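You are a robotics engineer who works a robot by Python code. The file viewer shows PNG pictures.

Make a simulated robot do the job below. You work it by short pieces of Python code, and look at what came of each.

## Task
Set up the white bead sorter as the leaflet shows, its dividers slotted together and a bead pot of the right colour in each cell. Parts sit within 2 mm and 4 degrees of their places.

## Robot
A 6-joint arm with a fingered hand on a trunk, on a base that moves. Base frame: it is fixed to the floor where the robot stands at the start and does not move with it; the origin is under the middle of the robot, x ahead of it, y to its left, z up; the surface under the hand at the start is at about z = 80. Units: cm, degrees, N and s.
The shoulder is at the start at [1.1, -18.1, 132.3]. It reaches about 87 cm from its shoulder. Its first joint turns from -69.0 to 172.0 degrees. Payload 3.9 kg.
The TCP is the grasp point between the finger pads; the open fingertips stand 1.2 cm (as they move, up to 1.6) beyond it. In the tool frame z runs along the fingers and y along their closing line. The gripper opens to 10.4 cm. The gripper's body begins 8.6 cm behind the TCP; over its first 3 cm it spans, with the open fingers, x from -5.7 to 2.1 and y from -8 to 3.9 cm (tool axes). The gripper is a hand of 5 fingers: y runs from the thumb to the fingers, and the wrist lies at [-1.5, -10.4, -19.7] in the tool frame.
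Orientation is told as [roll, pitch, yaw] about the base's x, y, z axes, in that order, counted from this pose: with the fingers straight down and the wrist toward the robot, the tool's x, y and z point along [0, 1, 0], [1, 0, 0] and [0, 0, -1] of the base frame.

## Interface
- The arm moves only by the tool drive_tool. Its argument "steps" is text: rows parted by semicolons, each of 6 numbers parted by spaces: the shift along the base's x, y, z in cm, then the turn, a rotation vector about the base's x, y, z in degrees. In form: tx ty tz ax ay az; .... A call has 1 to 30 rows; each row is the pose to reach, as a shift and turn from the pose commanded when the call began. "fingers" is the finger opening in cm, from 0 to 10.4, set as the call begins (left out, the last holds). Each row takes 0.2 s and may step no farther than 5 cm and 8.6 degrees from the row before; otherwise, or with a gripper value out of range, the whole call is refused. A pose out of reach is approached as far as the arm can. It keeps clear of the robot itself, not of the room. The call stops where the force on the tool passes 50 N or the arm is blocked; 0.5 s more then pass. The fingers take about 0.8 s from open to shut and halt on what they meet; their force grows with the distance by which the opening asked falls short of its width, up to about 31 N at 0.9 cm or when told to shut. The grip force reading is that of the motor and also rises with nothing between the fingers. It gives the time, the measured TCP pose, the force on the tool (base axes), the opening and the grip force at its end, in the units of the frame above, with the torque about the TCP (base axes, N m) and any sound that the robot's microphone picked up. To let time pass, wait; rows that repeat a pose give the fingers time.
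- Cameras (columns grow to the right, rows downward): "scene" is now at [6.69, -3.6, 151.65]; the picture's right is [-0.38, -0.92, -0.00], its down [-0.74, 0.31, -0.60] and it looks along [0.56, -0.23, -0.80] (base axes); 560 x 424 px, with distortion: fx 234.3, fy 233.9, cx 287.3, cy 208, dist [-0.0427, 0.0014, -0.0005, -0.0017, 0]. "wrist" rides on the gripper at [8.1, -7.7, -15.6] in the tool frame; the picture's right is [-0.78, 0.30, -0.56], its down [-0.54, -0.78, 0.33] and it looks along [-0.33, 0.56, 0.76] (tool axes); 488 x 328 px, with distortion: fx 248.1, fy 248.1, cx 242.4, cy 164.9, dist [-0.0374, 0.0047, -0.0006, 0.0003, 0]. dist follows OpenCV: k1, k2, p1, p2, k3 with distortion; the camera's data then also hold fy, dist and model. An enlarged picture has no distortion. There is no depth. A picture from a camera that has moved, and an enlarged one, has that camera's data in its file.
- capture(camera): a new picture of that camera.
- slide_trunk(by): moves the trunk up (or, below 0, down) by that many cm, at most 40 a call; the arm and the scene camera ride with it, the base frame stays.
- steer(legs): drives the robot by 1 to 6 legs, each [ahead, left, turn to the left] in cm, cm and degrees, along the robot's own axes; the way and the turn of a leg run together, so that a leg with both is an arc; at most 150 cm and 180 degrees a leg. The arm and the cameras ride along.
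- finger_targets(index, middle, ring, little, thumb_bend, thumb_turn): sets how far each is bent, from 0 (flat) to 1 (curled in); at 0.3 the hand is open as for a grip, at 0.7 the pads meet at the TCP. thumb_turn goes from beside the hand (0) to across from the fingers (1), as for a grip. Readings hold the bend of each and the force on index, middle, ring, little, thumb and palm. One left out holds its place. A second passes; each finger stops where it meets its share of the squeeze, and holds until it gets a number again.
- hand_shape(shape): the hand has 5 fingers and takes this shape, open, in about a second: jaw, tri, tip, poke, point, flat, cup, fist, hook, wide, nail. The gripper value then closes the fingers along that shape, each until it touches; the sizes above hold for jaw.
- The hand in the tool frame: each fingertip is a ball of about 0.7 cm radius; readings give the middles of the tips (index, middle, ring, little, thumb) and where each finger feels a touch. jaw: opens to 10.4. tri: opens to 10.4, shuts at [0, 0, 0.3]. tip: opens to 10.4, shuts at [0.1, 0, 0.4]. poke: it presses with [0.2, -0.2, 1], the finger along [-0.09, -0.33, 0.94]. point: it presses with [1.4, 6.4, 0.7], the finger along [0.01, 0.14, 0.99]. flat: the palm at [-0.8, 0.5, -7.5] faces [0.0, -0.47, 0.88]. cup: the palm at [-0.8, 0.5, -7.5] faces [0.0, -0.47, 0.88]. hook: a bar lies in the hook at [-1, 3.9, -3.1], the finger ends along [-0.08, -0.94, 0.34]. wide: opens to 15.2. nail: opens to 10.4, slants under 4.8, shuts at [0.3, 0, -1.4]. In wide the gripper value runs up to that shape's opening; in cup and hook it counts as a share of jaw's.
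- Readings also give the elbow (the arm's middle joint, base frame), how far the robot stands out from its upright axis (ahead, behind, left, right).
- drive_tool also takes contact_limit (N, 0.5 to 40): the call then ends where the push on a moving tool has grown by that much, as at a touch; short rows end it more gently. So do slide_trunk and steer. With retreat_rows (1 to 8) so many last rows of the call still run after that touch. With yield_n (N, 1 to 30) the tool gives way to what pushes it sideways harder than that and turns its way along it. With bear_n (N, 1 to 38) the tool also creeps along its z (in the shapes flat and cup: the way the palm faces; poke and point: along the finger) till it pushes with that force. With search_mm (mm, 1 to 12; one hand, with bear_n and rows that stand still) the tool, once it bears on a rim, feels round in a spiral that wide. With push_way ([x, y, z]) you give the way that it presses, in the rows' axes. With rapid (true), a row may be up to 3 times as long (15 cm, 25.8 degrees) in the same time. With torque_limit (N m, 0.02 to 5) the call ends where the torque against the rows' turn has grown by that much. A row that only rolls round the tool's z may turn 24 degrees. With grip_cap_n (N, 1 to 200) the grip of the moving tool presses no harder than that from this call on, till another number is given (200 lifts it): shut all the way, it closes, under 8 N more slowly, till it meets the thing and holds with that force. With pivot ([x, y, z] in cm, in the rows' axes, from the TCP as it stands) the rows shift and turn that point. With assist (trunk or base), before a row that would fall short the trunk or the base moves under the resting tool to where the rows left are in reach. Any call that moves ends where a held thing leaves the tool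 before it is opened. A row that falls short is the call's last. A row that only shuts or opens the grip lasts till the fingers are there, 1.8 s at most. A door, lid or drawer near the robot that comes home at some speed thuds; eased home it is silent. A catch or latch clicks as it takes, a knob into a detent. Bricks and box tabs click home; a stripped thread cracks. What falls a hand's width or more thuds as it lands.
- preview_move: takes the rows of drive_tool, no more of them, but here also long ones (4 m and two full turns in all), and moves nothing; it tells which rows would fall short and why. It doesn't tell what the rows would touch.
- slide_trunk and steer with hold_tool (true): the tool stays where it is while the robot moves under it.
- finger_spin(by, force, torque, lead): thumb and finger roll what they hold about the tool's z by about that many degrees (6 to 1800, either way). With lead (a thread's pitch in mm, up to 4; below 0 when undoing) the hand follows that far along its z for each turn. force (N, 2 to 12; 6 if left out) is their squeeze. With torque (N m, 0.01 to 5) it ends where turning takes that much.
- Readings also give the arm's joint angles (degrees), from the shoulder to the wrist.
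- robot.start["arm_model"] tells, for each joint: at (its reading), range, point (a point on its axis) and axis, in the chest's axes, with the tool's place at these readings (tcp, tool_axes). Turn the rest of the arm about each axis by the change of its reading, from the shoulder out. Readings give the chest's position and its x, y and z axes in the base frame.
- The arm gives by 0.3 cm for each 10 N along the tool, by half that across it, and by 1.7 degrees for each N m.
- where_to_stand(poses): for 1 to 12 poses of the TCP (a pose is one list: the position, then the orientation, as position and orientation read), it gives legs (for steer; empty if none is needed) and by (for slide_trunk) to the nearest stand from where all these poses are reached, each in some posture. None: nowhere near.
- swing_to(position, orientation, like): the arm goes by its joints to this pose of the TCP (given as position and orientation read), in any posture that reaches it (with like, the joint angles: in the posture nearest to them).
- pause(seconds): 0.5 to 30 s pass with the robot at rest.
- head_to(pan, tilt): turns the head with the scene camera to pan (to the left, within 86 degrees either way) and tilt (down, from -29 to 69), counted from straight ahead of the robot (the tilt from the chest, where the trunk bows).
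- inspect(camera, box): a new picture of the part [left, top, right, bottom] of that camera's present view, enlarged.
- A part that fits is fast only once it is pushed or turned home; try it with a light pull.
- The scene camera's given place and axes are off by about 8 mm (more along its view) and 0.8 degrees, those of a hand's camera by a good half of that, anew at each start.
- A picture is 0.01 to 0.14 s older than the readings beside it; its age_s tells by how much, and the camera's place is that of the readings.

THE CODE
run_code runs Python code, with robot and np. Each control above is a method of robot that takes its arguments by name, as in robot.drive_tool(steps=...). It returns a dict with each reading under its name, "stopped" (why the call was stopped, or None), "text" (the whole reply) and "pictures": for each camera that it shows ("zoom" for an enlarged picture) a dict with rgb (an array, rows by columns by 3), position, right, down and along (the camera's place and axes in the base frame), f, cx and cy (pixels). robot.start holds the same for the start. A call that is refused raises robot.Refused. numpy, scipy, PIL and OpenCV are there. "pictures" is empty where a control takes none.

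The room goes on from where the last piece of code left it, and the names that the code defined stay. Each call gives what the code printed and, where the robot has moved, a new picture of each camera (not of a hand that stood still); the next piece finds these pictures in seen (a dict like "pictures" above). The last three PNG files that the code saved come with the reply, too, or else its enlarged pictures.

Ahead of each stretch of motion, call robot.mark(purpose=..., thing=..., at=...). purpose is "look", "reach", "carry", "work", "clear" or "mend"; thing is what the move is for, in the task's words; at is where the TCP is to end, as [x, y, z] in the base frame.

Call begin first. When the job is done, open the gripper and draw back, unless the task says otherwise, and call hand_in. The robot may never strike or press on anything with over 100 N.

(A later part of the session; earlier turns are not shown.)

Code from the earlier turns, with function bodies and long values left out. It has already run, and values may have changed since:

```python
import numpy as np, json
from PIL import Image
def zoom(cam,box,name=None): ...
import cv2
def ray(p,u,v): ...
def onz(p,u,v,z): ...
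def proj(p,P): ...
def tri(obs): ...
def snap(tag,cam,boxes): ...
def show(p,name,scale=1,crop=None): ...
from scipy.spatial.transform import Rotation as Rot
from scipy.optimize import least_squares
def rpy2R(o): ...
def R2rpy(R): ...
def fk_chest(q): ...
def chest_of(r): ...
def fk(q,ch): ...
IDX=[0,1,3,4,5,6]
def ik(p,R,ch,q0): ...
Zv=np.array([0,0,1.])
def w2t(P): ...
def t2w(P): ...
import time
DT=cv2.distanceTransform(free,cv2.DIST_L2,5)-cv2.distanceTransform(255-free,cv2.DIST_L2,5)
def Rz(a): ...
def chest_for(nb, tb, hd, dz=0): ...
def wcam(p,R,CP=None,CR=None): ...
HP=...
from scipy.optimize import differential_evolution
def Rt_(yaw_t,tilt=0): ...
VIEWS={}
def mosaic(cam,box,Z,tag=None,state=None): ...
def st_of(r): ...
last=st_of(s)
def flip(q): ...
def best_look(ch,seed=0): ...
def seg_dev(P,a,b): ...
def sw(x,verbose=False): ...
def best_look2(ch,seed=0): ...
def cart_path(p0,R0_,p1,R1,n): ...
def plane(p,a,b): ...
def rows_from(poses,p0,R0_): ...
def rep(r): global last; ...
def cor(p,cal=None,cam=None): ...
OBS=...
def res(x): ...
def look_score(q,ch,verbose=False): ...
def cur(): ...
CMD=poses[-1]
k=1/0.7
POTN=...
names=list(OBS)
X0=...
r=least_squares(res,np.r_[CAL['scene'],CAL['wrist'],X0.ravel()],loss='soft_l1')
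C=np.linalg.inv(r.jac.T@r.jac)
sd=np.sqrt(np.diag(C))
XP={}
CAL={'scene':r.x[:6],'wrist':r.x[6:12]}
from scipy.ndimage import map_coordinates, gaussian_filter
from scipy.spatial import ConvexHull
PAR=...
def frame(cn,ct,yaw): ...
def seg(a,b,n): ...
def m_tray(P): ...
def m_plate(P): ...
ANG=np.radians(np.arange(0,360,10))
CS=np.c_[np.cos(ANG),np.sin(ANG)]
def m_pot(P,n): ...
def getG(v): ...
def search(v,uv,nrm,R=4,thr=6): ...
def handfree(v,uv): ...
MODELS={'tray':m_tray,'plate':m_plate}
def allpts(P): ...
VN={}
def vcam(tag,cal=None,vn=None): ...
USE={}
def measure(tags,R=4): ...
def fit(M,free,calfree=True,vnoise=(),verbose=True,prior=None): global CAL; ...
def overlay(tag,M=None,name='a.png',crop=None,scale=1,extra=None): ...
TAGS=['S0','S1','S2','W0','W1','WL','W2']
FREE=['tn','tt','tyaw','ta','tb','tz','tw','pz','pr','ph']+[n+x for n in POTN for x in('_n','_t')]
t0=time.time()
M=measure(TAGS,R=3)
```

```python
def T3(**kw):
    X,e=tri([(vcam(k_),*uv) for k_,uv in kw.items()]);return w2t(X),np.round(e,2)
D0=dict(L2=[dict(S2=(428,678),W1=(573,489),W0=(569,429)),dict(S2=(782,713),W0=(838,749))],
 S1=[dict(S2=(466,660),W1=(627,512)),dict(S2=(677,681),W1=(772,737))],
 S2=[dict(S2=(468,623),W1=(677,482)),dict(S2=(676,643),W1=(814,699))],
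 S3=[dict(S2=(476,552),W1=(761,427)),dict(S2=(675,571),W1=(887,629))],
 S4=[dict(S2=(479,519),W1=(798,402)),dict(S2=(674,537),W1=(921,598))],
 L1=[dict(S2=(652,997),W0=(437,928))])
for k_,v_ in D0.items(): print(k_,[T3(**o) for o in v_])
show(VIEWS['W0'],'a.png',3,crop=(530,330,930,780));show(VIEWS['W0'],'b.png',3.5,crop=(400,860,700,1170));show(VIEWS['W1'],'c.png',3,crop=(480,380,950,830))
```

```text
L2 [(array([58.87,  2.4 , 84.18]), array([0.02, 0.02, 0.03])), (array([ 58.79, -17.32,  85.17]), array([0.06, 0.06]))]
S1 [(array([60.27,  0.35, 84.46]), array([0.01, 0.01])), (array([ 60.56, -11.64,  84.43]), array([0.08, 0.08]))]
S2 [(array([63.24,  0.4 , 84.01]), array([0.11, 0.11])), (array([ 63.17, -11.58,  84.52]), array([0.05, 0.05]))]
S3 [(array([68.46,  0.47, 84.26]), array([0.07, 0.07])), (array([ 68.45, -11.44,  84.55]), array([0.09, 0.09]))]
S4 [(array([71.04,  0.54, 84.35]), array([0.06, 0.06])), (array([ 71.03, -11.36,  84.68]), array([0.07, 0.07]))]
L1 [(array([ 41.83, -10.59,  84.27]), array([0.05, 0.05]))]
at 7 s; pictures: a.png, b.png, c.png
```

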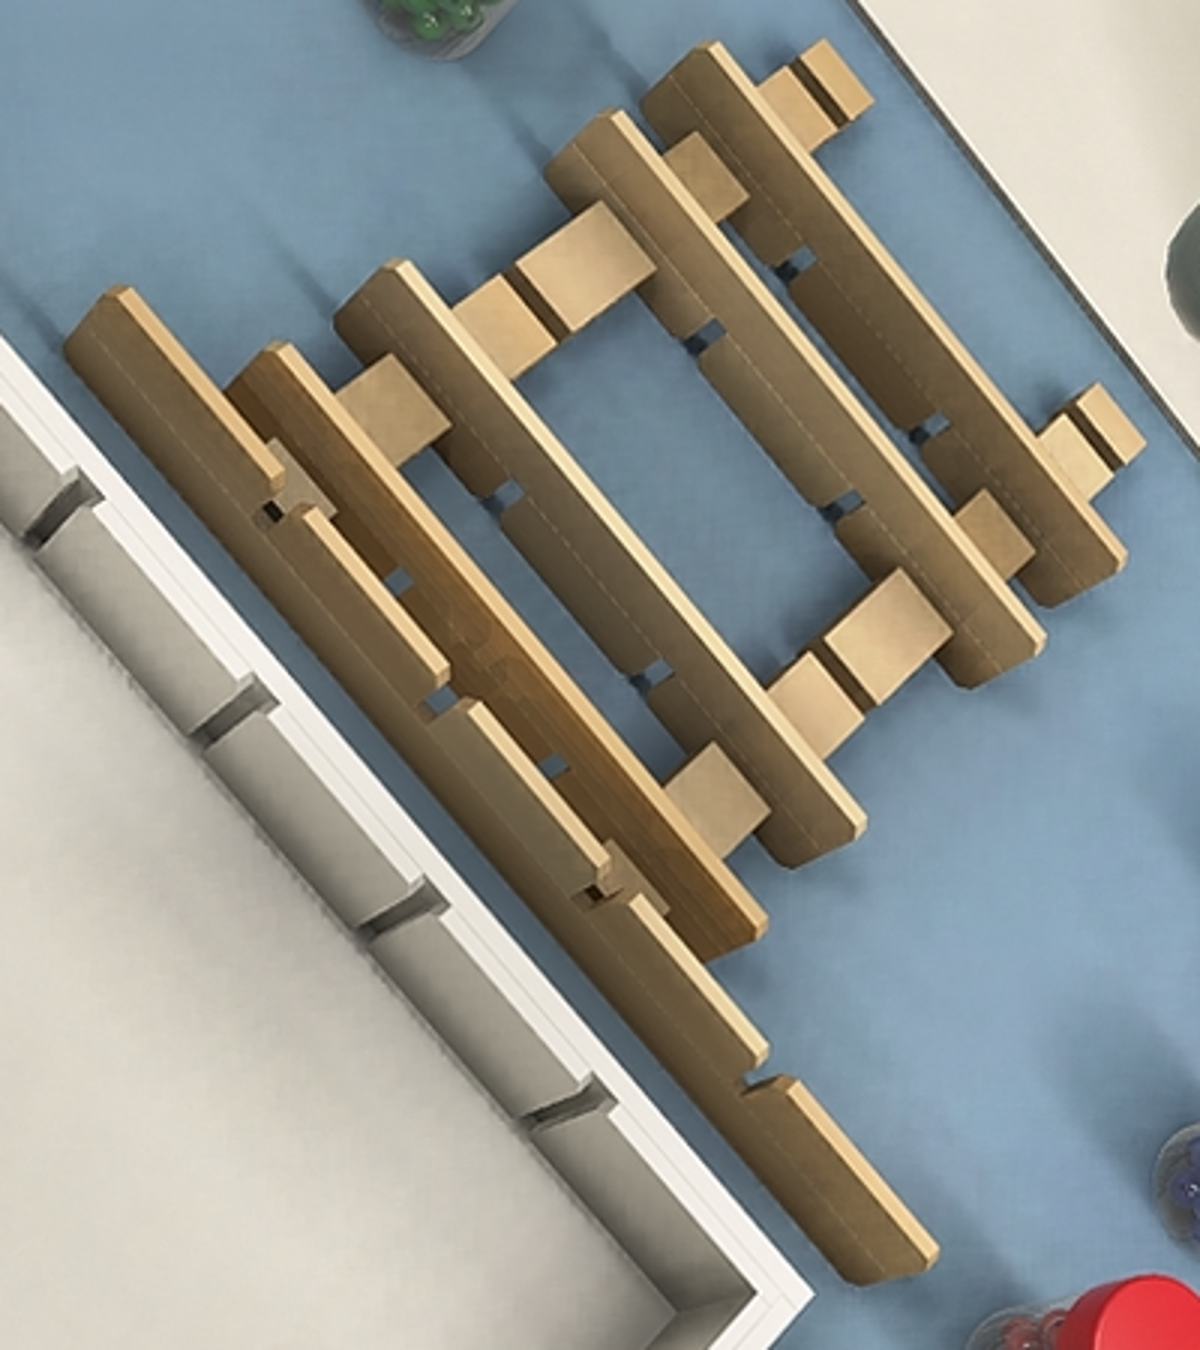

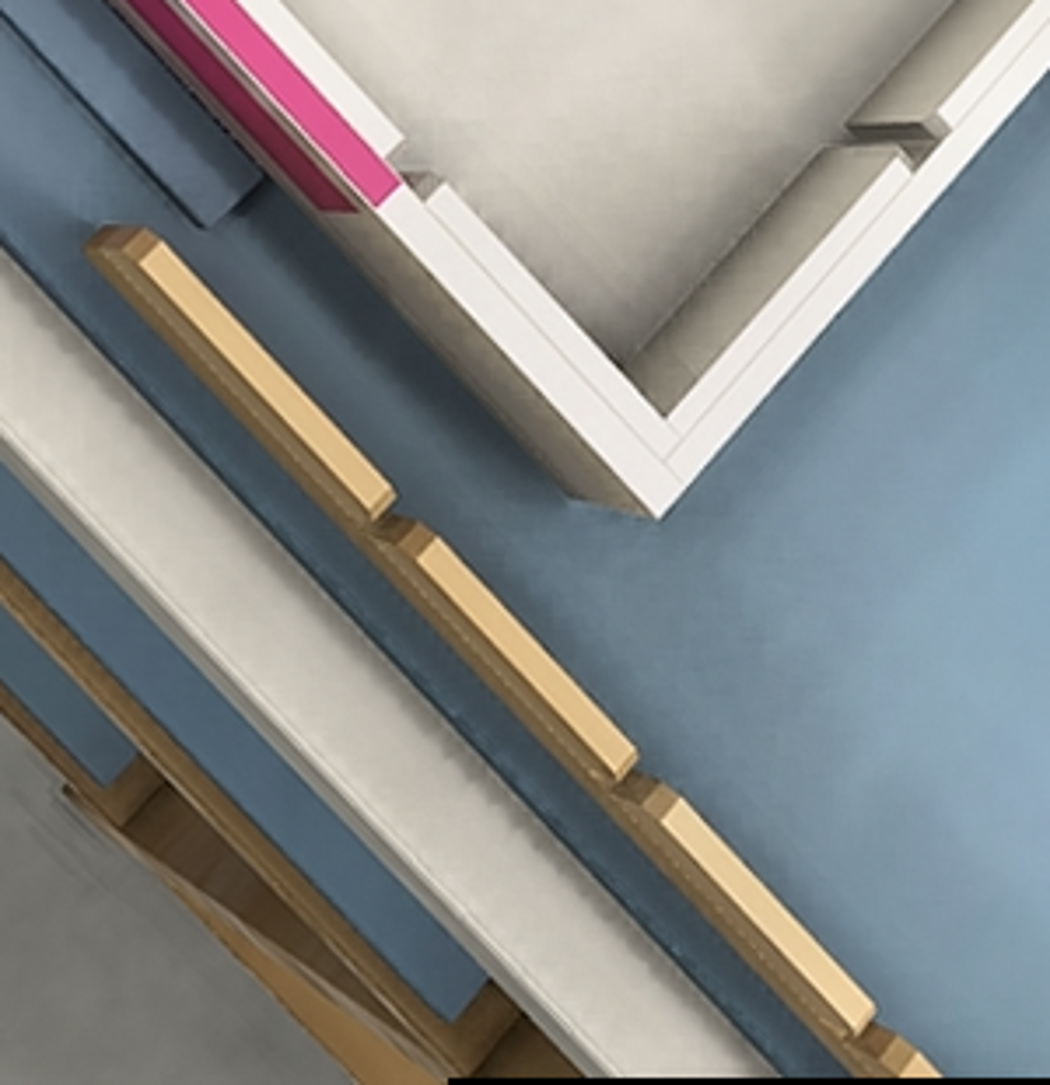

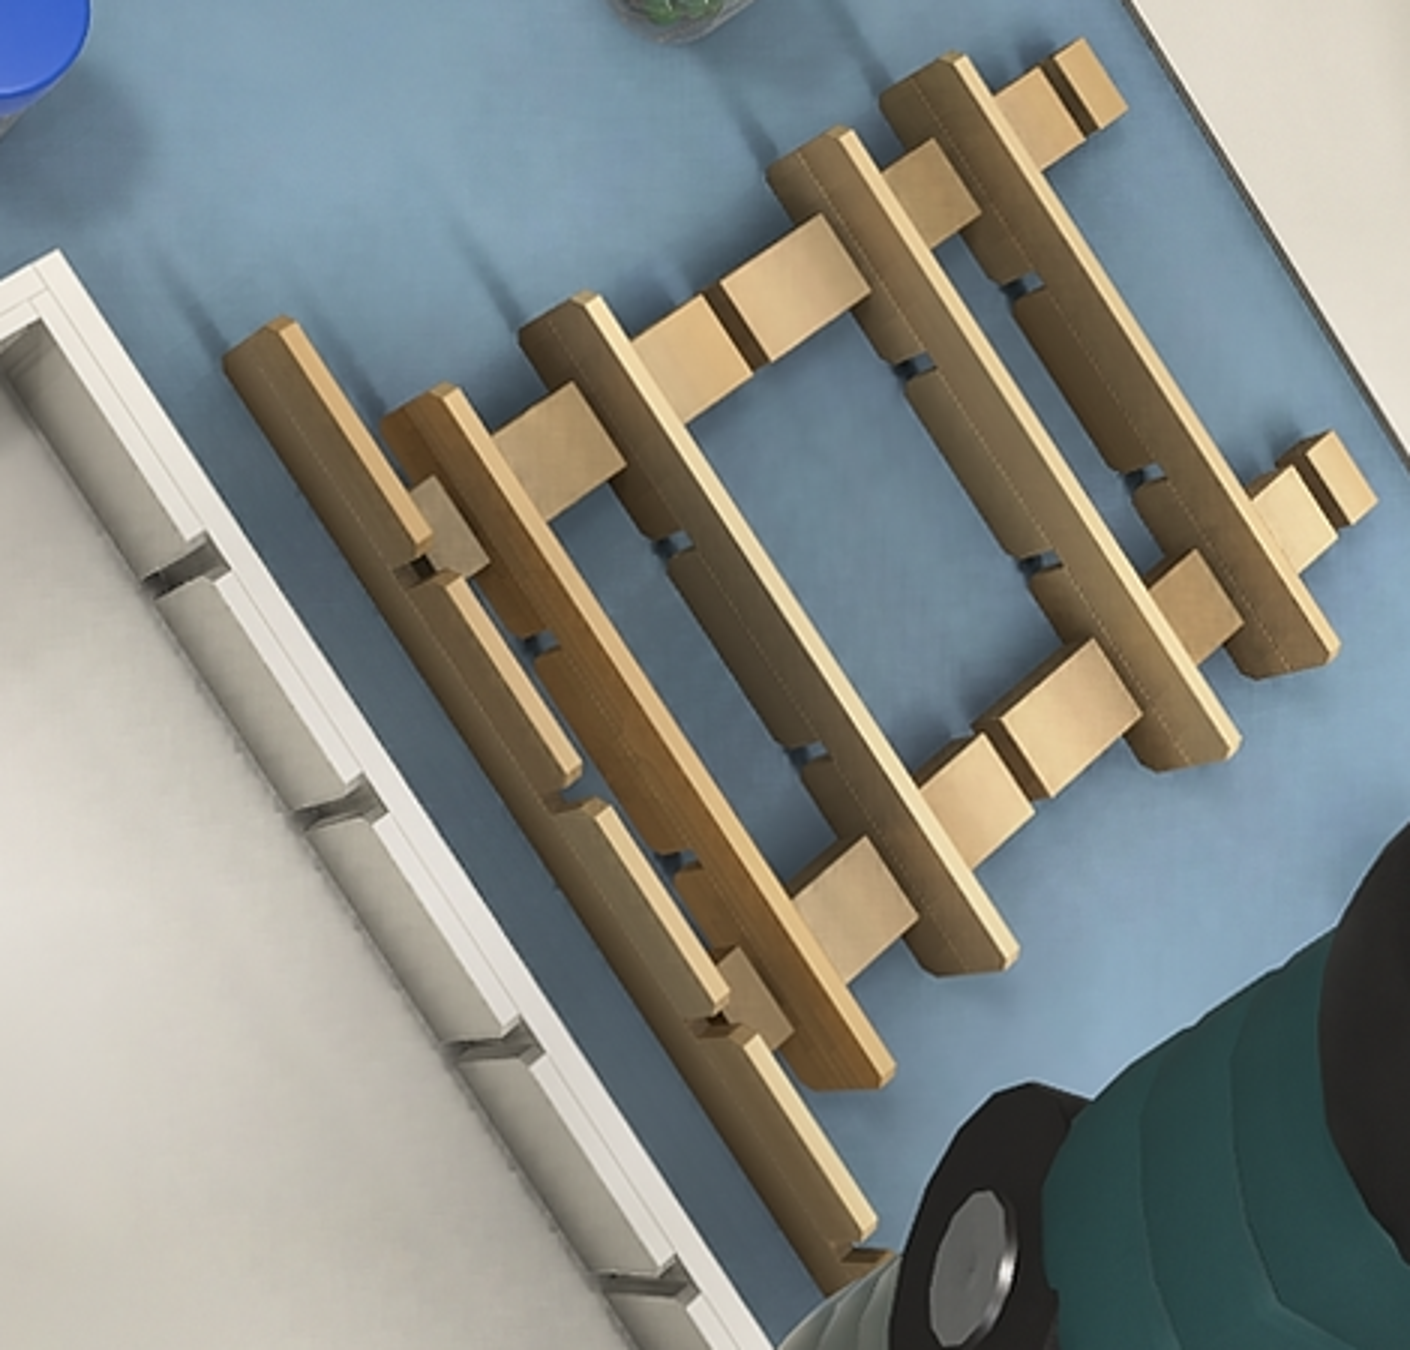

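```python
PAR.update(dth=0.4,dH=2.8,dz=84.4,Lh=10.2,Sh=6.2,pitch=4.06)
DIV=dict(L1=(41.9,-20.6,0.3),L2=(58.8,-7.55,0),S1=(60.4,-5.65,0.8),S2=(63.2,-5.6,0),S3=(68.45,-5.5,0),S4=(71.03,-5.42,0))
for k_,(a,b,c) in DIV.items(): PAR.update({k_+'n':a,k_+'t':b,k_+'y':c})
def div_local(P,kind):
    h=P[kind+'h'];th=P['dth']/2;H=P['dH'];E={}
    if kind=='L': tt=np.concatenate([c*P['pitch']+np.linspace(-1.3,1.3,6) for c in(-2,-1,0,1,2)])
    else: tt=np.linspace(-5.6,5.6,22)
    o=np.ones_like(tt)
    E['tF']=np.c_[-th*o,tt,0*o];E['tB']=np.c_[th*o,tt,0*o]
    for nm,sg in(('l',1),('r',-1)):
        E['e'+nm+'F']=seg([-th,sg*h,-0.45],[-th,sg*h,-H+0.45],6)
        E['e'+nm+'B']=seg([th,sg*h,-0.45],[th,sg*h,-H+0.45],6)
    tb=np.linspace(-h+.6,h-.6,20);o=np.ones_like(tb)
    E['bF']=np.c_[-th*o,tb,-H*o]
    return E
ACTIVE=list(DIV)
def m_div(P):
    E={}
    for k_ in ACTIVE:
        F=frame(P[k_+'n'],P[k_+'t'],P[k_+'y'])
        for e,L in div_local(P,k_[0]).items(): E[k_+'.'+e]=F(L+[0,0,P['dz']])
    return E
MODELS['div']=m_div
def rect(tag,n0,n1,t0,t1,z,s_=40,pts=None):
    c=vcam(tag);nn=np.arange(n1,n0,-1/s_);tt=np.arange(t1,t0,-1/s_);T,N=np.meshgrid(tt,nn)
    uv=proj(c,t2w(np.c_[N.ravel(),T.ravel(),np.full(N.size,z)])).reshape(*N.shape,2).astype(np.float32)
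    im=cv2.remap(VIEWS[tag]['rgb'],uv[...,0],uv[...,1],cv2.INTER_CUBIC)
    if pts is not None:
        for p_ in pts: cv2.circle(im,(int((t1-p_[1])*s_*8),int((n1-p_[0])*s_*8)),8,(255,0,0),-1,cv2.LINE_AA,3)
    return im
E=m_div(PAR);X=np.concatenate(list(E.values()))
overlay('W0',name='a.png',crop=(530,330,930,780),scale=3,extra=X);overlay('S2',name='b.png',crop=(620,960,1100,1080),scale=2.6,extra=X);overlay('S2',name='c.png',crop=(400,480,820,760),scale=3,extra=X)
```

```text
at 7 s; pictures: a.png, b.png, c.png
```

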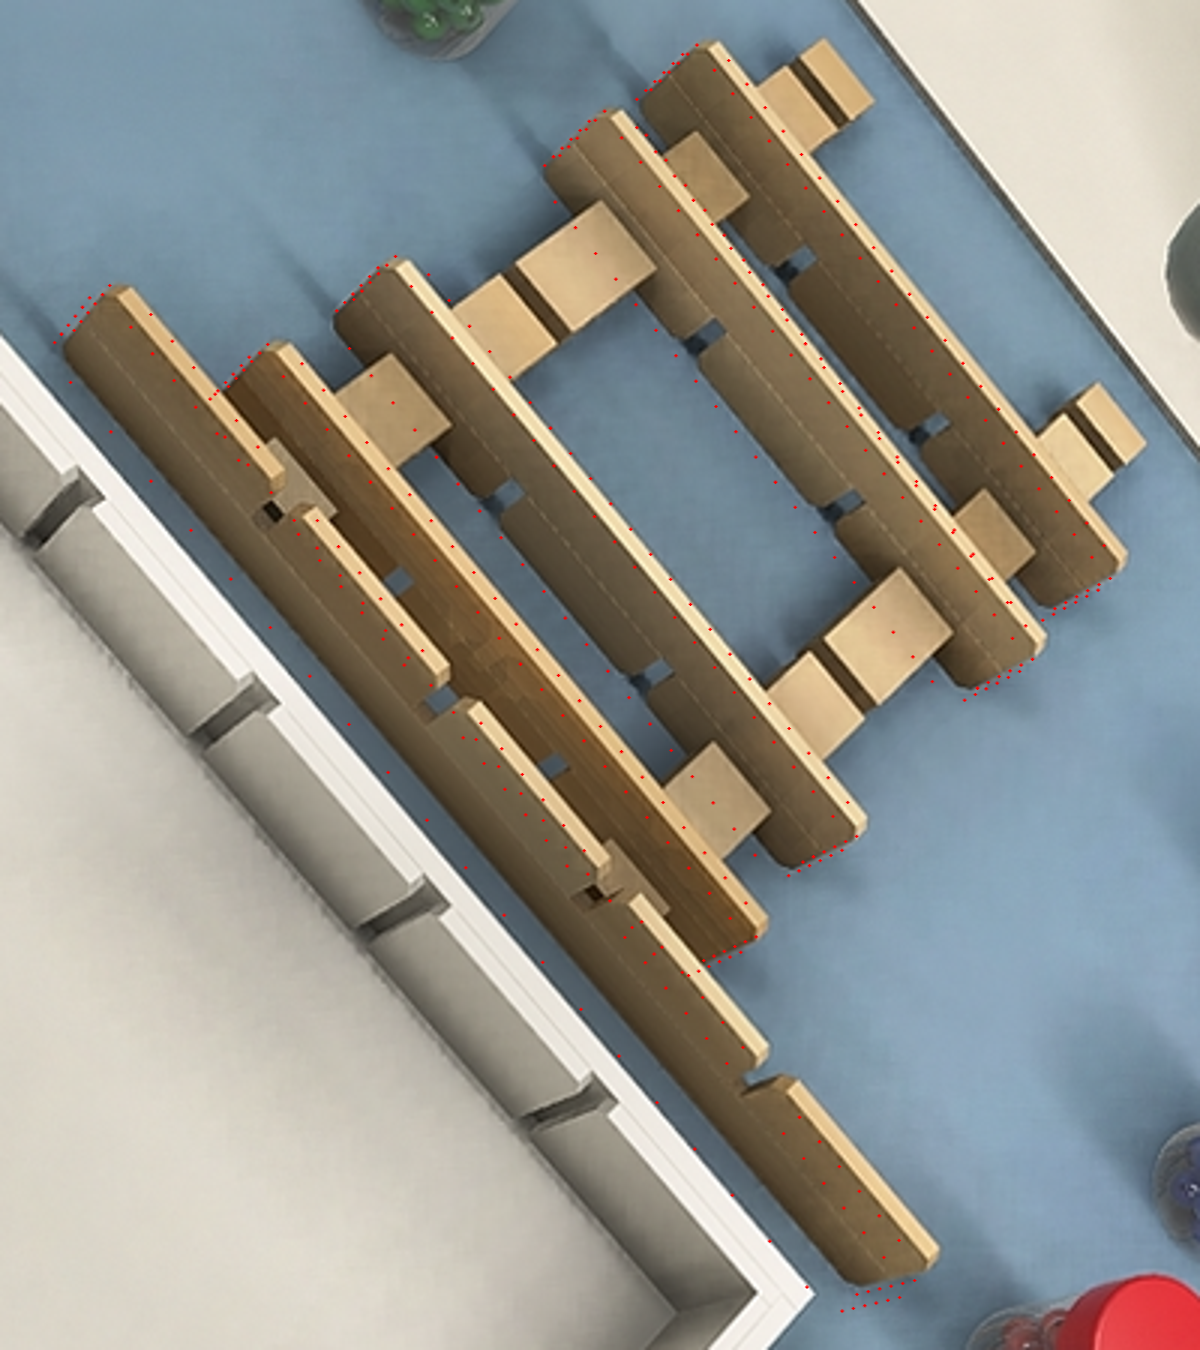

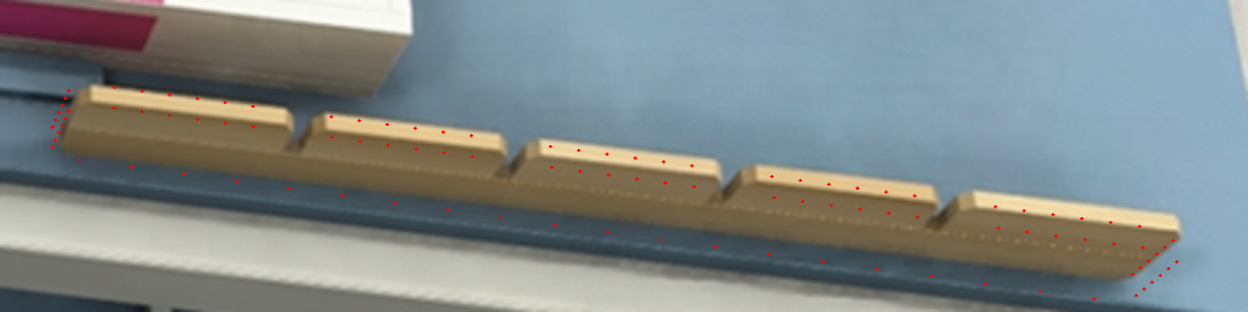

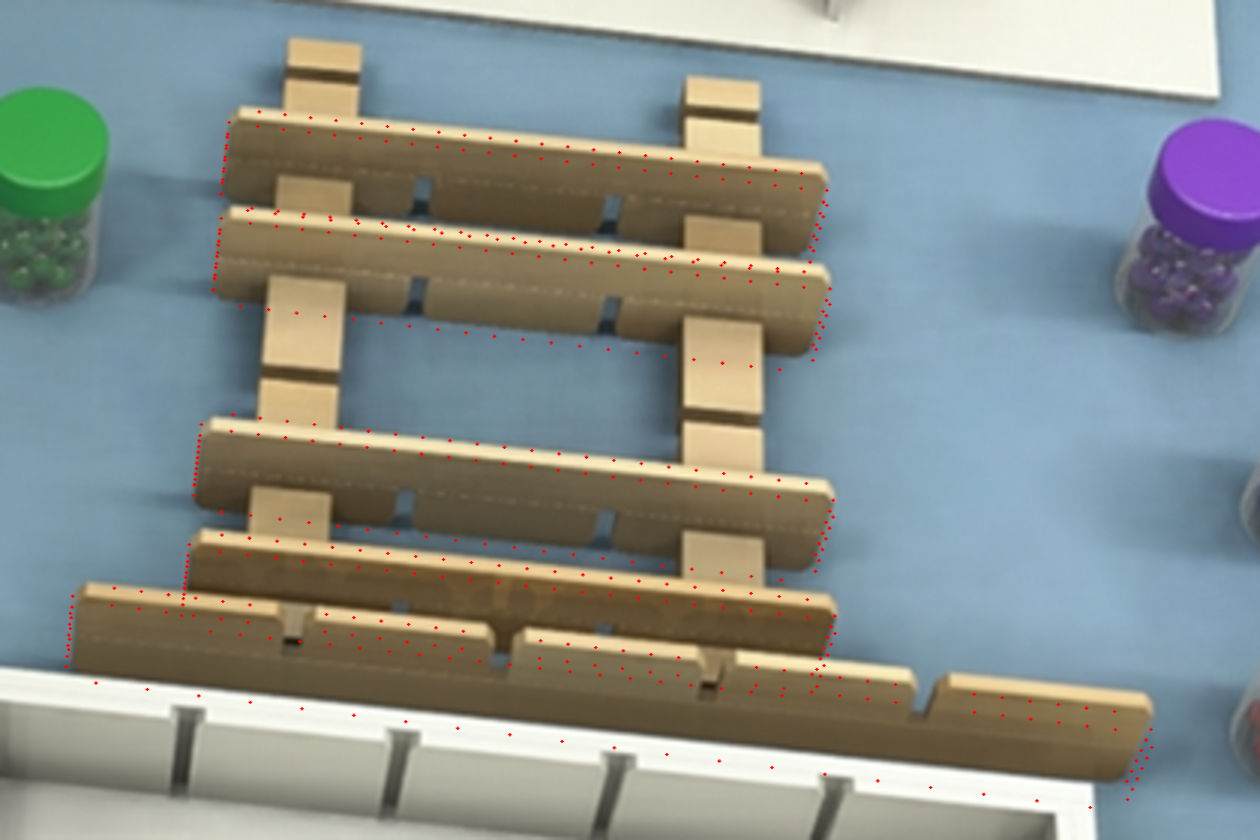

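```python
def search_signed(v,uv,nrm,R=4,thr=3,wts=(1,0,-0.75)):
    # edge where the wood feature falls along nrm (nrm points out of the bright/wood side)
    if 'Gw' not in v: v['Gw']=getG(v)@np.array(wts,np.float32)
    G=v['Gw'];ss=np.arange(-R-1,R+1.01,0.25);tn=np.c_[-nrm[:,1],nrm[:,0]];prof=0
    for dt in(-1.5,0,1.5):
        pts=uv[:,None,:]+ss[None,:,None]*nrm[:,None,:]+dt*tn[:,None,:]
        prof=prof+map_coordinates(G,[pts[...,1],pts[...,0]],order=1,mode='nearest')/3
    g=-(prof[:,6:]-prof[:,:-6])/1.5;sc=ss[3:-3]
    i=g.argmax(1);ar=np.arange(len(uv));ok=(i>0)&(i<len(sc)-1)&(g[ar,i]>thr)
    i=np.clip(i,1,len(sc)-2);a,b,c=g[ar,i-1],g[ar,i],g[ar,i+1];d=sc[i]+0.25*0.5*(a-c)/np.minimum(a-2*b+c,-1e-6)
    H,W=G.shape[:2];ok&=(uv[:,0]>18)&(uv[:,1]>18)&(uv[:,0]<W-18)&(uv[:,1]<H-18)
    return uv+d[:,None]*nrm,ok,b
OUT=dict(tF=[-1,0,0],tB=[1,0,0],elF=[0,1,0],elB=[0,1,0],erF=[0,-1,0],erB=[0,-1,0],bF=[0,0,-1])
def measure_div(tags,R=3,which=None):
    M=[]
    for tag in tags:
        c=vcam(tag);v=VIEWS[tag]
        for k_ in (which or ACTIVE):
            F=frame(PAR[k_+'n'],PAR[k_+'t'],PAR[k_+'y']);Ls=div_local(PAR,k_[0])
            cam_l=Rz(-PAR[k_+'y'])@(w2t(c['position'])-[PAR[k_+'n'],PAR[k_+'t'],0])
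            for e,L in Ls.items():
                if not USE.get(tag,lambda k:True)(k_+'.'+e): continue
                if e[0]=='e':
                    sg=1 if e[1]=='l' else -1;endvis=sg*cam_l[1]>PAR[k_[0]+'h'];front=cam_l[0]<0
                    if (e[2]=='B')!=(endvis==front): continue
                if e=='bF' and (cam_l[0]>-2 or k_ in('S1','S4') or (k_=='L2' and v['cam']=='scene')): continue
                L=L+[0,0,PAR['dz']];uv=proj(c,t2w(F(L)));uo=proj(c,t2w(F(L+0.05*np.array(OUT[e]))))
                tn=uv[-1]-uv[0]
                if np.linalg.norm(tn)<8: continue
                nr=np.array([tn[1],-tn[0]])/np.linalg.norm(tn);nr=nr*np.sign((uo-uv).mean(0)@nr);nr=np.tile(nr,(len(uv),1))
                m,ok,g=search_signed(v,uv,nr,R);ok&=handfree(v,uv)
                if ok.sum()>=3: M.append((tag,k_+'.'+e,np.arange(len(uv))[ok],m[ok],nr[ok]))
    return M
_old_allpts=allpts
def measure_all(tags,R=3,dtags=None):
    keep=MODELS.pop('div');M=measure(tags,R);MODELS['div']=keep
    return M+measure_div(dtags if dtags is not None else tags,R)
PAR.update(dth=0.3,dH=2.6,Lh=10.08,Sh=6.1,pitch=4.0,L2n=59.0,L2y=1.0,L2t=-7.5,L1n=42.05,L1y=0.8,S1n=60.5,S2n=63.2,S2y=0.5,S3n=68.55,S3y=0.7,S4n=71.15,S4y=0.7,dz=84.35)
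USE['S1']=lambda k:k[:2]!='S4'
DF=[k_+x for k_ in DIV for x in 'nty']+['dth','dH','dz','Lh','Sh']
for it in range(3):
    M=measure_div(['S0','S2','W0','W1'],R=4 if it==0 else 2.5);fit(M,DF,calfree=False)
X=np.concatenate(list(m_div(PAR).values()))
overlay('W0',name='a.png',crop=(530,330,930,780),scale=3,extra=X);overlay('S2',name='b.png',crop=(620,960,1100,1080),scale=2.6,extra=X)
```

```text
med|e| {'S0': 0.15, 'S2': 0.14, 'W0': 0.1, 'W1': 0.11}
{'L1n': (np.float64(42.09), 0.01), 'L1t': (np.float64(-20.73), 0.02), 'L1y': (np.float64(1.27), 0.04), 'L2n': (np.float64(59.12), 0.01), 'L2t': (np.float64(-7.58), 0.01), 'L2y': (np.float64(1.27), 0.04), 'S1n': (np.float64(60.58), 0.01), 'S1t': (np.float64(-5.66), 0.01), 'S1y': (np.float64(1.24), 0.09), 'S2n': (np.float64(63.27), 0.01), 'S2t': (np.float64(-5.6), 0.01), 'S2y': (np.float64(1.24), 0.09), 'S3n': (np.float64(68.63), 0.01), 'S3t': (np.float64(-5.48), 0.01), 'S3y': (np.float64(1.26), 0.1), 'S4n': (np.float64(71.32), 0.01), 'S4t': (np.float64(-5.42), 0.01), 'S4y': (np.float64(1.25), 0.12), 'dth': (np.float64(0.31), 0.0), 'dH': (np.float64(2.7), 0.01), 'dz': (np.float64(84.38), 0.01), 'Lh': (np.float64(10.16), 0.01), 'Sh': (np.float64(6.18), 0.01)}
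med|e| {'S0': 0.15, 'S2': 0.13, 'W0': 0.1, 'W1': 0.12}
{'L1n': (np.float64(42.09), 0.01), 'L1t': (np.float64(-20.73), 0.01), 'L1y': (np.float64(1.27), 0.04), 'L2n': (np.float64(59.12), 0.01), 'L2t': (np.float64(-7.58), 0.01), 'L2y': (np.float64(1.27), 0.04), 'S1n': (np.float64(60.58), 0.01), 'S1t': (np.float64(-5.67), 0.01), 'S1y': (np.float64(1.23), 0.09), 'S2n': (np.float64(63.27), 0.01), 'S2t': (np.float64(-5.61), 0.01), 'S2y': (np.float64(1.24), 0.09), 'S3n': (np.float64(68.63), 0.01), 'S3t': (np.float64(-5.48), 0.01), 'S3y': (np.float64(1.26), 0.1), 'S4n': (np.float64(71.31), 0.01), 'S4t': (np.float64(-5.42), 0.01), 'S4y': (np.float64(1.24), 0.12), 'dth': (np.float64(0.31), 0.0), 'dH': (np.float64(2.7), 0.01), 'dz': (np.float64(84.38), 0.01), 'Lh': (np.float64(10.16), 0.01), 'Sh': (np.float64(6.19), 0.01)}
med|e| {'S0': 0.15, 'S2': 0.13, 'W0': 0.1, 'W1': 0.12}
{'L1n': (np.float64(42.09), 0.01), 'L1t': (np.float64(-20.73), 0.02), 'L1y': (np.float64(1.27), 0.04), 'L2n': (np.float64(59.12), 0.01), 'L2t': (np.float64(-7.58), 0.01), 'L2y': (np.float64(1.27), 0.04), 'S1n': (np.float64(60.58), 0.01), 'S1t': (np.float64(-5.67), 0.01), 'S1y': (np.float64(1.23), 0.09), 'S2n': (np.float64(63.27), 0.01), 'S2t': (np.float64(-5.61), 0.01), 'S2y': (np.float64(1.24), 0.09), 'S3n': (np.float64(68.63), 0.01), 'S3t': (np.float64(-5.48), 0.01), 'S3y': (np.float64(1.26), 0.1), 'S4n': (np.float64(71.31), 0.01), 'S4t': (np.float64(-5.42), 0.01), 'S4y': (np.float64(1.25), 0.12), 'dth': (np.float64(0.31), 0.0), 'dH': (np.float64(2.7), 0.01), 'dz': (np.float64(84.38), 0.01), 'Lh': (np.float64(10.16), 0.01), 'Sh': (np.float64(6.18), 0.01)}
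at 7 s; pictures: a.png, b.png
```

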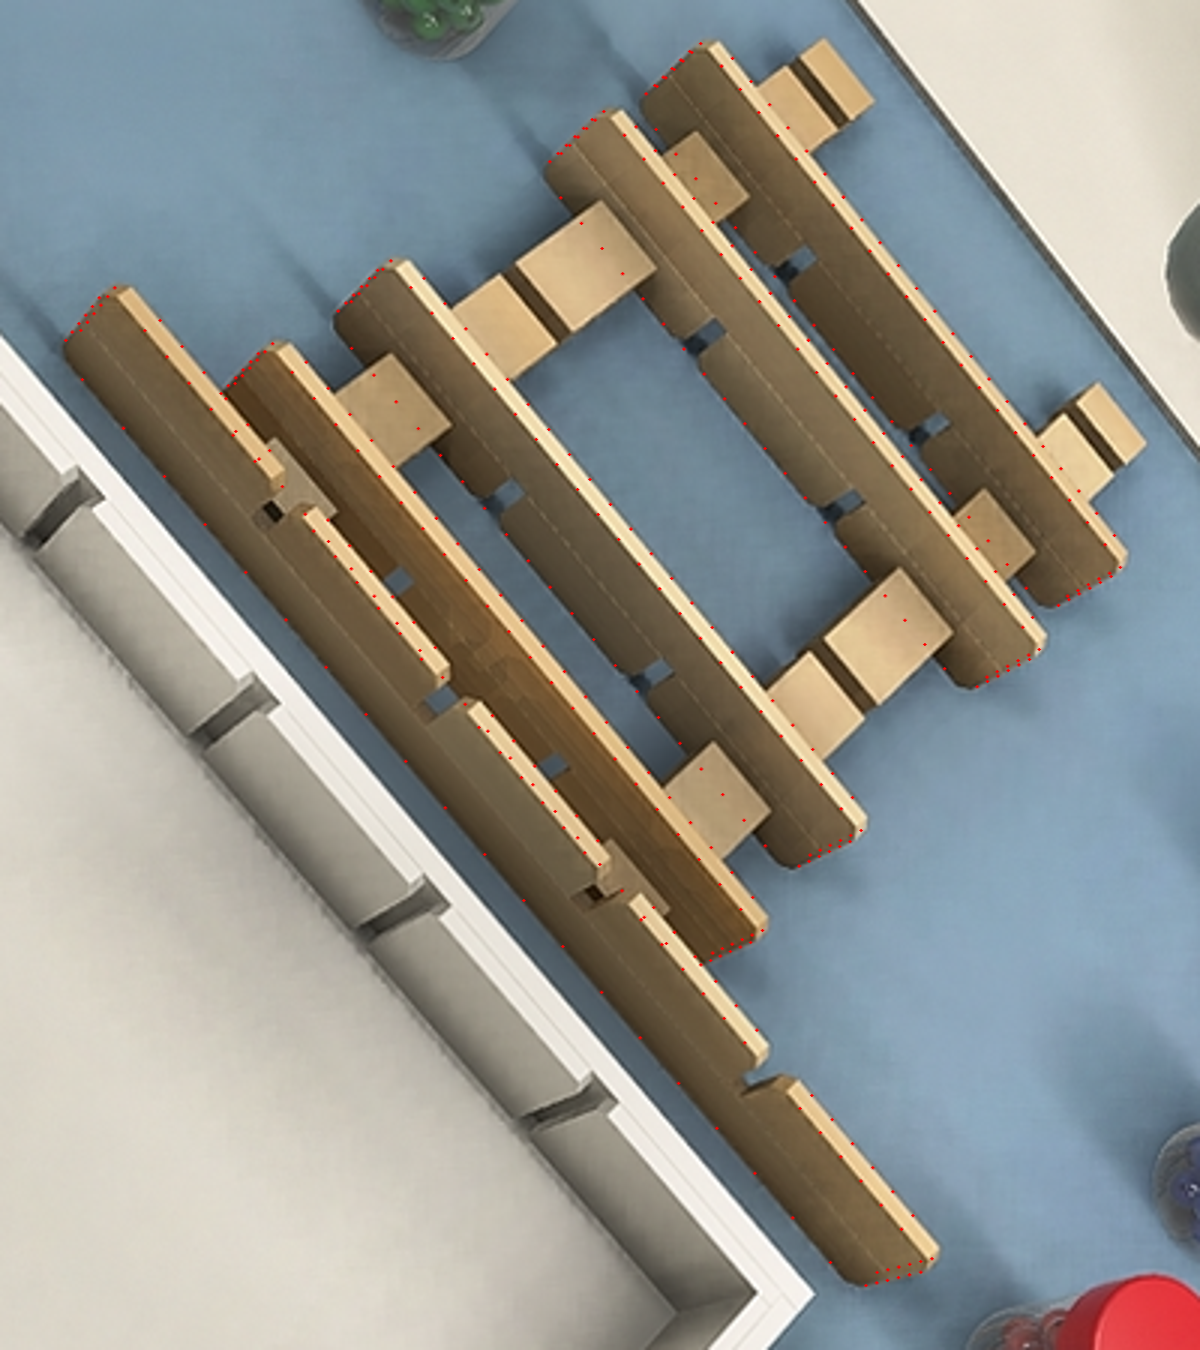

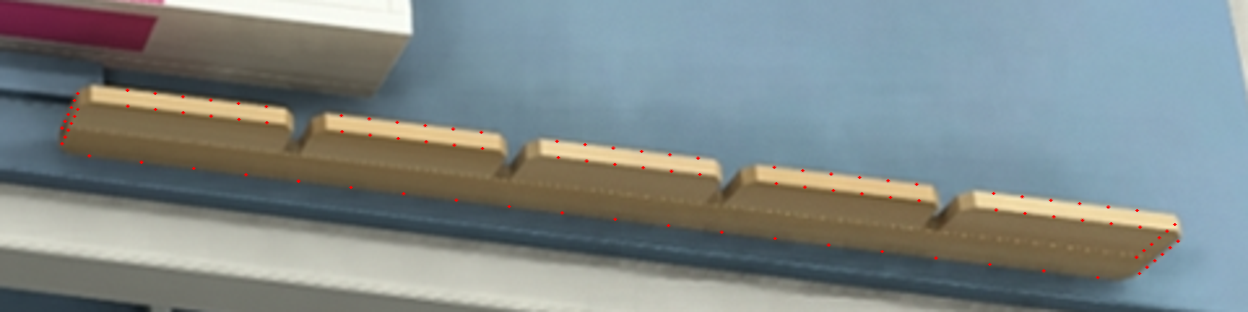

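```python
# turn the table frame so that the parts have yaw 0
dY=1.26;Rm=Rz(-dY)[:2,:2]
def rot_pair(a,b): PAR[a],PAR[b]=map(float,Rm@[PAR[a],PAR[b]])
rot_pair('tn','tt');PAR['tyaw']-=dY
for n in POTN: rot_pair(n+'_n',n+'_t')
for k_ in DIV: rot_pair(k_+'n',k_+'t');PAR[k_+'y']-=dY
TH=np.radians(-21.85+dY)
Nv=np.array([np.cos(TH),np.sin(TH),0]);Tv=np.array([-np.sin(TH),np.cos(TH),0]);TB=np.stack([Nv,Tv,Zv],1)
print({k_:round(v_,2) for k_,v_ in PAR.items()})
chN=chest_of(last);qL=np.array(last['joint angles'])
pg=t2w([PAR['L1n']+1,PAR['L1t'],99]);Qg,e=ik(pg,Rt_(0),chN,[-38,25,0,130,-8,-70,45]);print(Qg,e)
def legs(x,verbose=False):
    q=np.zeros(7);q[IDX]=x
    F1=[fk(qL+(q-qL)*a,chN) for a in np.linspace(0,1,9)];F2=[fk(q+(Qg-q)*a,chN) for a in np.linspace(0,1,11)]
    P1=np.array([f[0] for f in F1]);P2=np.array([f[0] for f in F2])
    H=np.concatenate([w2t(f[0]+HP@f[1].T) for f in F1+F2])
    dev=seg_dev(P2,P2[0],P2[-1]).max()
    L=np.linalg.norm(np.diff(P1,axis=0),axis=1).sum()+np.linalg.norm(np.diff(P2,axis=0),axis=1).sum()
    db=np.hypot(H[:,0]-80.7,np.maximum(0,H[:,2]-108.2)).min()
    if verbose: print(q,'dev',dev,'L',L,'nmax',H[:,0].max(),'board',db,'zmin',H[:,2].min());print(w2t(P1).T);print(w2t(P2).T)
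    return L+10*max(0,dev-16)+10*max(0,H[:,0].max()-92)+10*max(0,4.5-db)+10*max(0,w2t(P2)[:,0].max()-68)+0.15*(np.abs(q-qL).sum()+np.abs(q-Qg).sum())
r=differential_evolution(legs,[(-30,80),(0,70),(40,138),(-156,0),(25,100),(-120,60)],seed=0,maxiter=60,popsize=10,polish=False)
legs(r.x,True);Qm=np.zeros(7);Qm[IDX]=r.x
```

```text
{'tn': 49.99, 'tt': -7.0, 'tyaw': 0.01, 'ta': 10.65, 'tb': 6.68, 'tz': 84.89, 'tw': 0.71, 'pz': 85.92, 'pr': 1.32, 'ph': 1.14, 'pf': 0.1, 'pln': 77.0, 'plyaw': 0.15, 'pll': 21.2, 'plr': -20.6, 'plz': 81.88, 'btn': 80.7, 'btz': 108.1, 'pink_n': 48.81, 'pink_t': 15.15, 'yellowL2_n': 49.18, 'yellowL2_t': 9.06, 'blueL_n': 57.35, 'blueL_t': 6.93, 'greenL1_n': 68.79, 'greenL1_t': 2.96, 'purpleL_n': 70.47, 'purpleL_t': 14.6, 'red_n': 60.08, 'red_t': -22.46, 'yellowL1_n': 62.86, 'yellowL1_t': 18.09, 'greenL2_n': 58.46, 'greenL2_t': 16.67, 'blueR1_n': 79.07, 'blueR1_t': -27.81, 'purpleR_n': 70.97, 'purpleR_t': -20.84, 'blueR2_n': 65.48, 'blueR2_t': -23.06, 'orangeR1_n': 72.65, 'orangeR1_t': -27.19, 'yellowR_n': 88.58, 'yellowR_t': -31.44, 'greenR_n': 62.06, 'greenR_t': -31.11, 'black_n': 51.98, 'black_t': -22.91, 'orangeR2_n': 49.56, 'orangeR2_t': -27.78, 'dth': 0.31, 'dH': 2.7, 'dz': 84.38, 'Lh': 10.16, 'Sh': 6.18, 'pitch': 4.0, 'L1n': 41.63, 'L1t': -21.65, 'L1y': 0.01, 'L2n': 58.94, 'L2t': -8.88, 'L2y': 0.01, 'S1n': 60.44, 'S1t': -7.0, 'S1y': -0.03, 'S2n': 63.13, 'S2t': -7.0, 'S2y': -0.02, 'S3n': 68.49, 'S3t': -6.99, 'S3y': -0.0, 'S4n': 71.18, 'S4t': -6.99, 'S4y': -0.01}
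[-59.5   60.01   0.   144.   -18.69 -72.97  91.69] 4.9751508092461085
[ 27.9   51.24   0.    73.15 -60.23  83.95  35.51] dev 6.9803428130992415 L 59.98357369337412 nmax 89.95472620703431 board 4.631075173623092 zmin 93.33592530318073
[[ 79.12  80.51  81.1   80.83  79.7   77.72  74.96  71.46  67.35]
 [-10.15  -9.13  -8.36  -7.72  -7.11  -6.47  -5.75  -5.01  -4.32]
 [121.28 120.78 120.57 120.5  120.42 120.27 120.06 119.9  119.96]]
[[ 67.35  67.78  67.71  67.17  66.15  64.59  62.33  59.19  55.01  49.73  43.49]
 [ -4.32  -3.17  -2.59  -2.61  -3.26  -4.58  -6.55  -9.15 -12.33 -16.02 -20.08]
 [119.96 118.19 116.37 114.36 112.02 109.29 106.18 102.85  99.63  96.96  95.38]]
at 7 s; pictures: none, as the robot has not moved
```

```python
for P in ([48,-20,96],[46,-21,94],[44,-21.6,91],[41.6,-21.65,88.5],[41.6,-21.65,84.3]):
    print(P,ik(t2w(P),Rt_(0),chN,[-38,25,0,130,-8,-70,45]))
pg=t2w([47,-20.5,95]);Qg,e=ik(pg,Rt_(0),chN,[-38,25,0,130,-8,-70,45]);print(Qg,e)
HP2=np.r_[HP,[[x,y,z] for x in(-6,3) for y,z in((-15,-19.7),(-10,-25),(-5,-19))]]
def board_dist(H):
    a=np.array([95.9,82.]);b=np.array([80.7,108.2]);P=H[:,[0,2]];d=b-a;t=np.clip((P-a)@d/(d@d),0,1)
    return np.hypot(np.linalg.norm(P-a-t[:,None]*d,axis=1),np.maximum(0,np.abs(H[:,1]+1.4)-21))
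def legs(x,verbose=False):
    q=np.zeros(7);q[IDX]=x
    F1=[fk(qL+(q-qL)*a,chN) for a in np.linspace(0,1,11)];F2=[fk(q+(Qg-q)*a,chN) for a in np.linspace(0,1,11)]
    P1=np.array([f[0] for f in F1]);P2=np.array([f[0] for f in F2])
    H=np.concatenate([w2t(f[0]+HP2@f[1].T) for f in F1+F2])
    A=np.concatenate([w2t(seg(f[2][3],f[2][5],4)) for f in F1+F2])
    dev=seg_dev(P2,P2[0],P2[-1]).max()
    L=np.linalg.norm(np.diff(P1,axis=0),axis=1).sum()+np.linalg.norm(np.diff(P2,axis=0),axis=1).sum()
    db=min(board_dist(H).min(),board_dist(A).min()-7)
    if verbose: print(q,'dev',dev,'L',L,'nmax',H[:,0].max(),'board',db,'zmin',H[:,2].min(),A[:,2].min());print(w2t(P1).T);print(w2t(P2).T);print(np.array([R2rpy(f[1]) for f in F1+F2]).T);print(w2t(np.array([f[2][5] for f in F1+F2])).T)
    return L+10*max(0,dev-12)+10*max(0,H[:,0].max()-92)+10*max(0,5-db)+10*max(0,w2t(P2)[:,0].max()-62)+10*max(0,93-H[:,2].min())+0.15*(np.abs(q-qL).sum()+np.abs(q-Qg).sum())+0.1*np.abs(q-qL).max()
r=differential_evolution(legs,[(-30,80),(0,70),(40,138),(-156,0),(25,100),(-120,60)],seed=0,maxiter=60,popsize=10,polish=False)
legs(r.x,True);Qm=np.zeros(7);Qm[IDX]=r.x
```

```text
[48, -20, 96] (array([-44.95,  61.96,   0.  , 140.62,   0.17, -74.66,  82.88]), np.float64(2.0769412769761018))
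[46, -21, 94] (array([-52.47,  62.25,   0.  , 139.26,  -6.43, -69.74,  88.  ]), np.float64(1.9867872234042752))
[44, -21.6, 91] (array([-60.59,  64.31,   0.  , 135.5 , -13.41, -61.66,  96.45]), np.float64(1.0740372862006853))
[41.6, -21.65, 88.5] (array([-61.82,  55.44,   0.  , 133.34, -16.94, -55.58,  90.98]), np.float64(1.7622138958768722e-10))
[41.6, -21.65, 84.3] (array([-51.25,  34.83,   0.  , 126.55, -14.09, -51.2 ,  67.95]), np.float64(4.843837381437932e-14))
[-48.73  62.02   0.   140.05  -3.13 -72.26  85.27] 2.0514299203337365
[ 25.36  58.34   0.    93.54 -88.29  93.53 -29.36] dev 6.628437737081813 L 68.49921795091564 nmax 89.95472620703431 board 5.285643045838732 zmin 92.88137243741947 113.82578297111031
[[ 79.12  79.97  80.28  80.03  79.18  77.75  75.71  73.05  69.79  65.93  61.49]
 [-10.15 -10.7  -11.04 -11.08 -10.77 -10.09  -9.07  -7.76  -6.27  -4.71  -3.21]
 [121.28 120.84 120.58 120.45 120.35 120.22 119.99 119.62 119.08 118.38 117.6 ]]
[[ 61.49  60.95  60.48  60.46  60.94  61.62  61.89  61.05  58.45  53.75  47.01]
 [ -3.21   0.08   2.07   2.67   1.97   0.18  -2.51  -5.9   -9.88 -14.37 -19.25]
 [117.6  118.5  119.68 120.47 120.24 118.5  115.07 110.17 104.43  98.76  94.27]]
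[[  10.7    14.84   18.47   21.34   23.06   23.     20.13   12.83   -0.69  -19.58  -37.8   -37.8   -77.76  -94.45  -96.03  -91.11  -81.02  -64.15  -40.1
   -17.13   -4.66   -3.48]
 [  53.18   54.82   56.86   59.26   61.99   64.99   68.1    71.     72.97   72.84   69.74   69.74   66.17   50.63   30.7     9.5   -10.81  -27.12  -34.46
   -29.59  -16.34   -1.24]
 [ -88.43  -91.55  -94.15  -96.39  -98.64 -101.52 -106.12 -114.14 -127.52 -145.54 -162.34 -162.34  150.52  125.91  114.37  105.24   93.56   75.21   48.23
    19.47   -3.54  -22.49]]
[[ 77.77  76.85  75.63  74.16  72.47  70.58  68.53  66.32  63.97  61.5   58.91  58.91  57.07  55.1   53.02  50.85  48.6   46.28  43.88  41.4   38.83  36.15]
 [-20.45 -21.56 -22.37 -22.85 -23.02 -22.88 -22.47 -21.84 -21.03 -20.1  -19.12 -19.12 -18.5  -18.09 -17.86 -17.79 -17.84 -17.99 -18.22 -18.52 -18.85 -19.2 ]
 [141.09 140.14 139.3  138.53 137.82 137.11 136.4  135.64 134.84 134.   133.11 133.11 130.34 127.74 125.31 123.08 121.03 119.18 117.51 116.05 114.81 113.83]]
at 7 s; pictures: none, as the robot has not moved
```

```python
for z in (84.3,88.5,92,95):
    print('z',z)
    for n in (41.6,44,47,50):
        row=[]
        for t in (-22,-20,-18,-15,-12,-7):
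            q,e=ik(t2w([n,t,z]),Rt_(0),chN,[-30,15,0,125,-8,-70,45]);row.append(f'{q[0]:5.0f}/{q[1]:3.0f}/{q[3]:3.0f}{"!" if e>0.05 else " "}')
        print(n,' '.join(row))
```

```text
z 84.3
41.6   -52/ 36/126    -47/ 28/127    -43/ 20/128    -38/  9/128    -33/ -0/127    -28/-14/124 
44   -49/ 39/125    -44/ 31/126    -39/ 23/126    -34/ 13/126    -30/  3/125    -24/-10/122 
47   -44/ 41/122    -39/ 33/123    -35/ 26/123    -30/ 16/123    -25/  8/122    -19/ -5/119 
50   -38/ 42/119    -34/ 35/120    -30/ 28/120    -25/ 19/120    -21/ 11/119    -15/ -1/116 
z 88.5
41.6   -66/ 63/133    -52/ 39/135    -45/ 26/136    -38/ 12/136    -32/ -1/135    -26/-17/132 
44   -64/ 67/131!   -49/ 43/133    -42/ 30/134    -34/ 16/134    -29/  4/133    -22/-12/129 
47   -59/ 69/128    -44/ 45/130    -37/ 34/131    -30/ 20/131    -24/  9/130    -17/ -6/126 
50   -48/ 61/126    -38/ 46/127    -32/ 36/127    -25/ 24/127    -20/ 13/126    -13/ -2/122 
z 92
41.6   -64/ 61/139!   -62/ 60/140!   -49/ 36/142    -37/ 14/142    -30/ -1/141    -23/-20/137 
44   -60/ 63/137!   -58/ 62/138!   -46/ 41/140    -34/ 20/140    -27/  5/139    -19/-14/135 
47   -55/ 66/134!   -53/ 65/135!   -41/ 46/137    -30/ 25/137    -22/ 11/135    -15/ -7/131 
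50   -50/ 69/131!   -49/ 68/132!   -36/ 47/133    -25/ 28/133    -18/ 15/131    -11/ -2/128 
z 95
41.6   -61/ 58/144!   -61/ 60/144!   -65/ 70/144!   -33/ 11/144!   -26/ -3/144!   -20/-23/141 
44   -55/ 59/143!   -54/ 58/144!   -53/ 61/144!   -32/ 22/144!   -24/  5/143    -16/-16/139 
47   -50/ 62/139!   -48/ 62/140!   -47/ 62/141!   -29/ 30/141    -20/ 12/140    -12/ -8/135 
50   -45/ 66/135!   -44/ 65/136!   -43/ 65/137!   -25/ 34/137    -16/ 17/136     -8/ -2/131
at 7 s; pictures: none, as the robot has not moved
```

```python
pg=t2w([48,-13,95]);Qg,e=ik(pg,Rt_(0),chN,[-20,15,0,135,-8,-90,45]);print(Qg,e)
r=differential_evolution(legs,[(-30,80),(0,70),(40,138),(-156,0),(25,100),(-120,60)],seed=0,maxiter=60,popsize=10,polish=False)
legs(r.x,True);Qm=np.zeros(7);Qm[IDX]=r.x
p0,R0c=CMD;pf,Rf_,_=fk(qL,chN);off=np.array(last['position'])-pf
poses=[];N=22
for a in np.linspace(0,1,N+1)[1:]:
    b=0.6*a+0.4*(3*a*a-2*a**3)
    p,R,pts=fk(qL+(Qm-qL)*b,chN);poses.append((p+off+[0,0,0.8*np.sin(np.pi*b)],R))
print([round(np.degrees(Rot.from_matrix(b[1]@a[1].T).magnitude()),1) for a,b in zip([CMD]+poses,poses)])
steps=rows_from(poses,p0,R0c)
print(robot.preview_move(steps=steps)['text'])
```

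```text
[-21.35  19.14   0.   139.05  -5.39 -87.04  39.54] 7.949523933229709e-14
[-12.82  40.41   0.   109.4   -5.04  32.18  40.31] dev 7.5350564203108 L 66.91059189823102 nmax 89.95472620703431 board 4.868853759062169 zmin 93.74239973009425 102.11053568931976
[[ 79.12  81.3   81.85  80.86  78.63  75.59  72.2   68.76  65.42  62.13  58.78]
 [-10.15  -6.77  -3.56  -0.82   1.16   2.25   2.48   2.06   1.26   0.36  -0.44]
 [121.28 120.28 120.02 120.2  120.54 120.8  120.74 120.23 119.19 117.63 115.67]]
[[ 58.78  60.34  61.44  62.    61.96  61.26  59.89  57.85  55.15  51.84  48.  ]
 [ -0.44  -0.38  -0.76  -1.56  -2.69  -4.11  -5.74  -7.51  -9.35 -11.2  -13.  ]
 [115.67 113.73 111.55 109.2  106.75 104.28 101.88  99.66  97.71  96.13  95.  ]]
[[  10.7    22.77   33.27   35.55 -124.72 -117.74 -110.52 -103.11  -94.58  -81.45  -35.    -35.    -13.83   -1.82    4.26    7.09    8.05    7.84    6.8
     5.11    2.84   -0.  ]
 [  53.18   60.87   72.28   87.07   75.01   54.4    31.32    6.05  -21.08  -49.45  -74.83  -74.83  -71.19  -65.28  -58.22  -50.54  -42.5   -34.21  -25.76
   -17.21   -8.6     0.  ]
 [ -88.43  -88.56  -87.9   -93.05  101.34  104.39  108.28  111.82  113.87  111.     74.69   74.69   47.57   29.77   18.      9.54    2.94   -2.58   -7.44
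   -11.93  -16.25  -20.59]]
[[ 77.77  76.8   75.24  73.17  70.68  67.86  64.8   61.54  58.1   54.45  50.51  50.51  49.2   47.88  46.56  45.25  43.94  42.64  41.35  40.07  38.81  37.56]
 [-20.45 -19.69 -19.05 -18.59 -18.35 -18.37 -18.61 -19.02 -19.53 -20.03 -20.45 -20.45 -19.44 -18.51 -17.68 -16.94 -16.3  -15.75 -15.3  -14.94 -14.68 -14.51]
 [141.09 137.98 134.73 131.4  128.05 124.72 121.48 118.35 115.37 112.58 110.05 110.05 110.14 110.34 110.63 111.01 111.47 112.01 112.61 113.27 113.98 114.73]]
[np.float64(4.0), np.float64(4.9), np.float64(5.6), np.float64(6.2), np.float64(6.9), np.float64(7.6), np.float64(8.4), np.float64(9.2), np.float64(10.1), np.float64(11.0), np.float64(11.8), np.float64(12.6), np.float64(13.2), np.float64(13.7), np.float64(14.1), np.float64(14.2), np.float64(14.0), np.float64(13.6), np.float64(13.0), np.float64(12.2), np.float64(11.1), np.float64(9.7)]
would fall short: row 21, 22 (row 21: joint 5 at its end (1 is at the shoulder); short by 0.8 cm and 237.0 degrees; another posture of the arm reaches the last pose; with assist the robot looks for a place from which the rows are in reach)
fingertips at the last pose, as now bent (base frame): [[55.1, -19.2, 121.0], [56.2, -20.4, 121.4], [57.0, -21.9, 121.7], [56.5, -24.3, 122.1], [54.6, -22.7, 109.9]]
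at 7 s; pictures: scene, wrist
```

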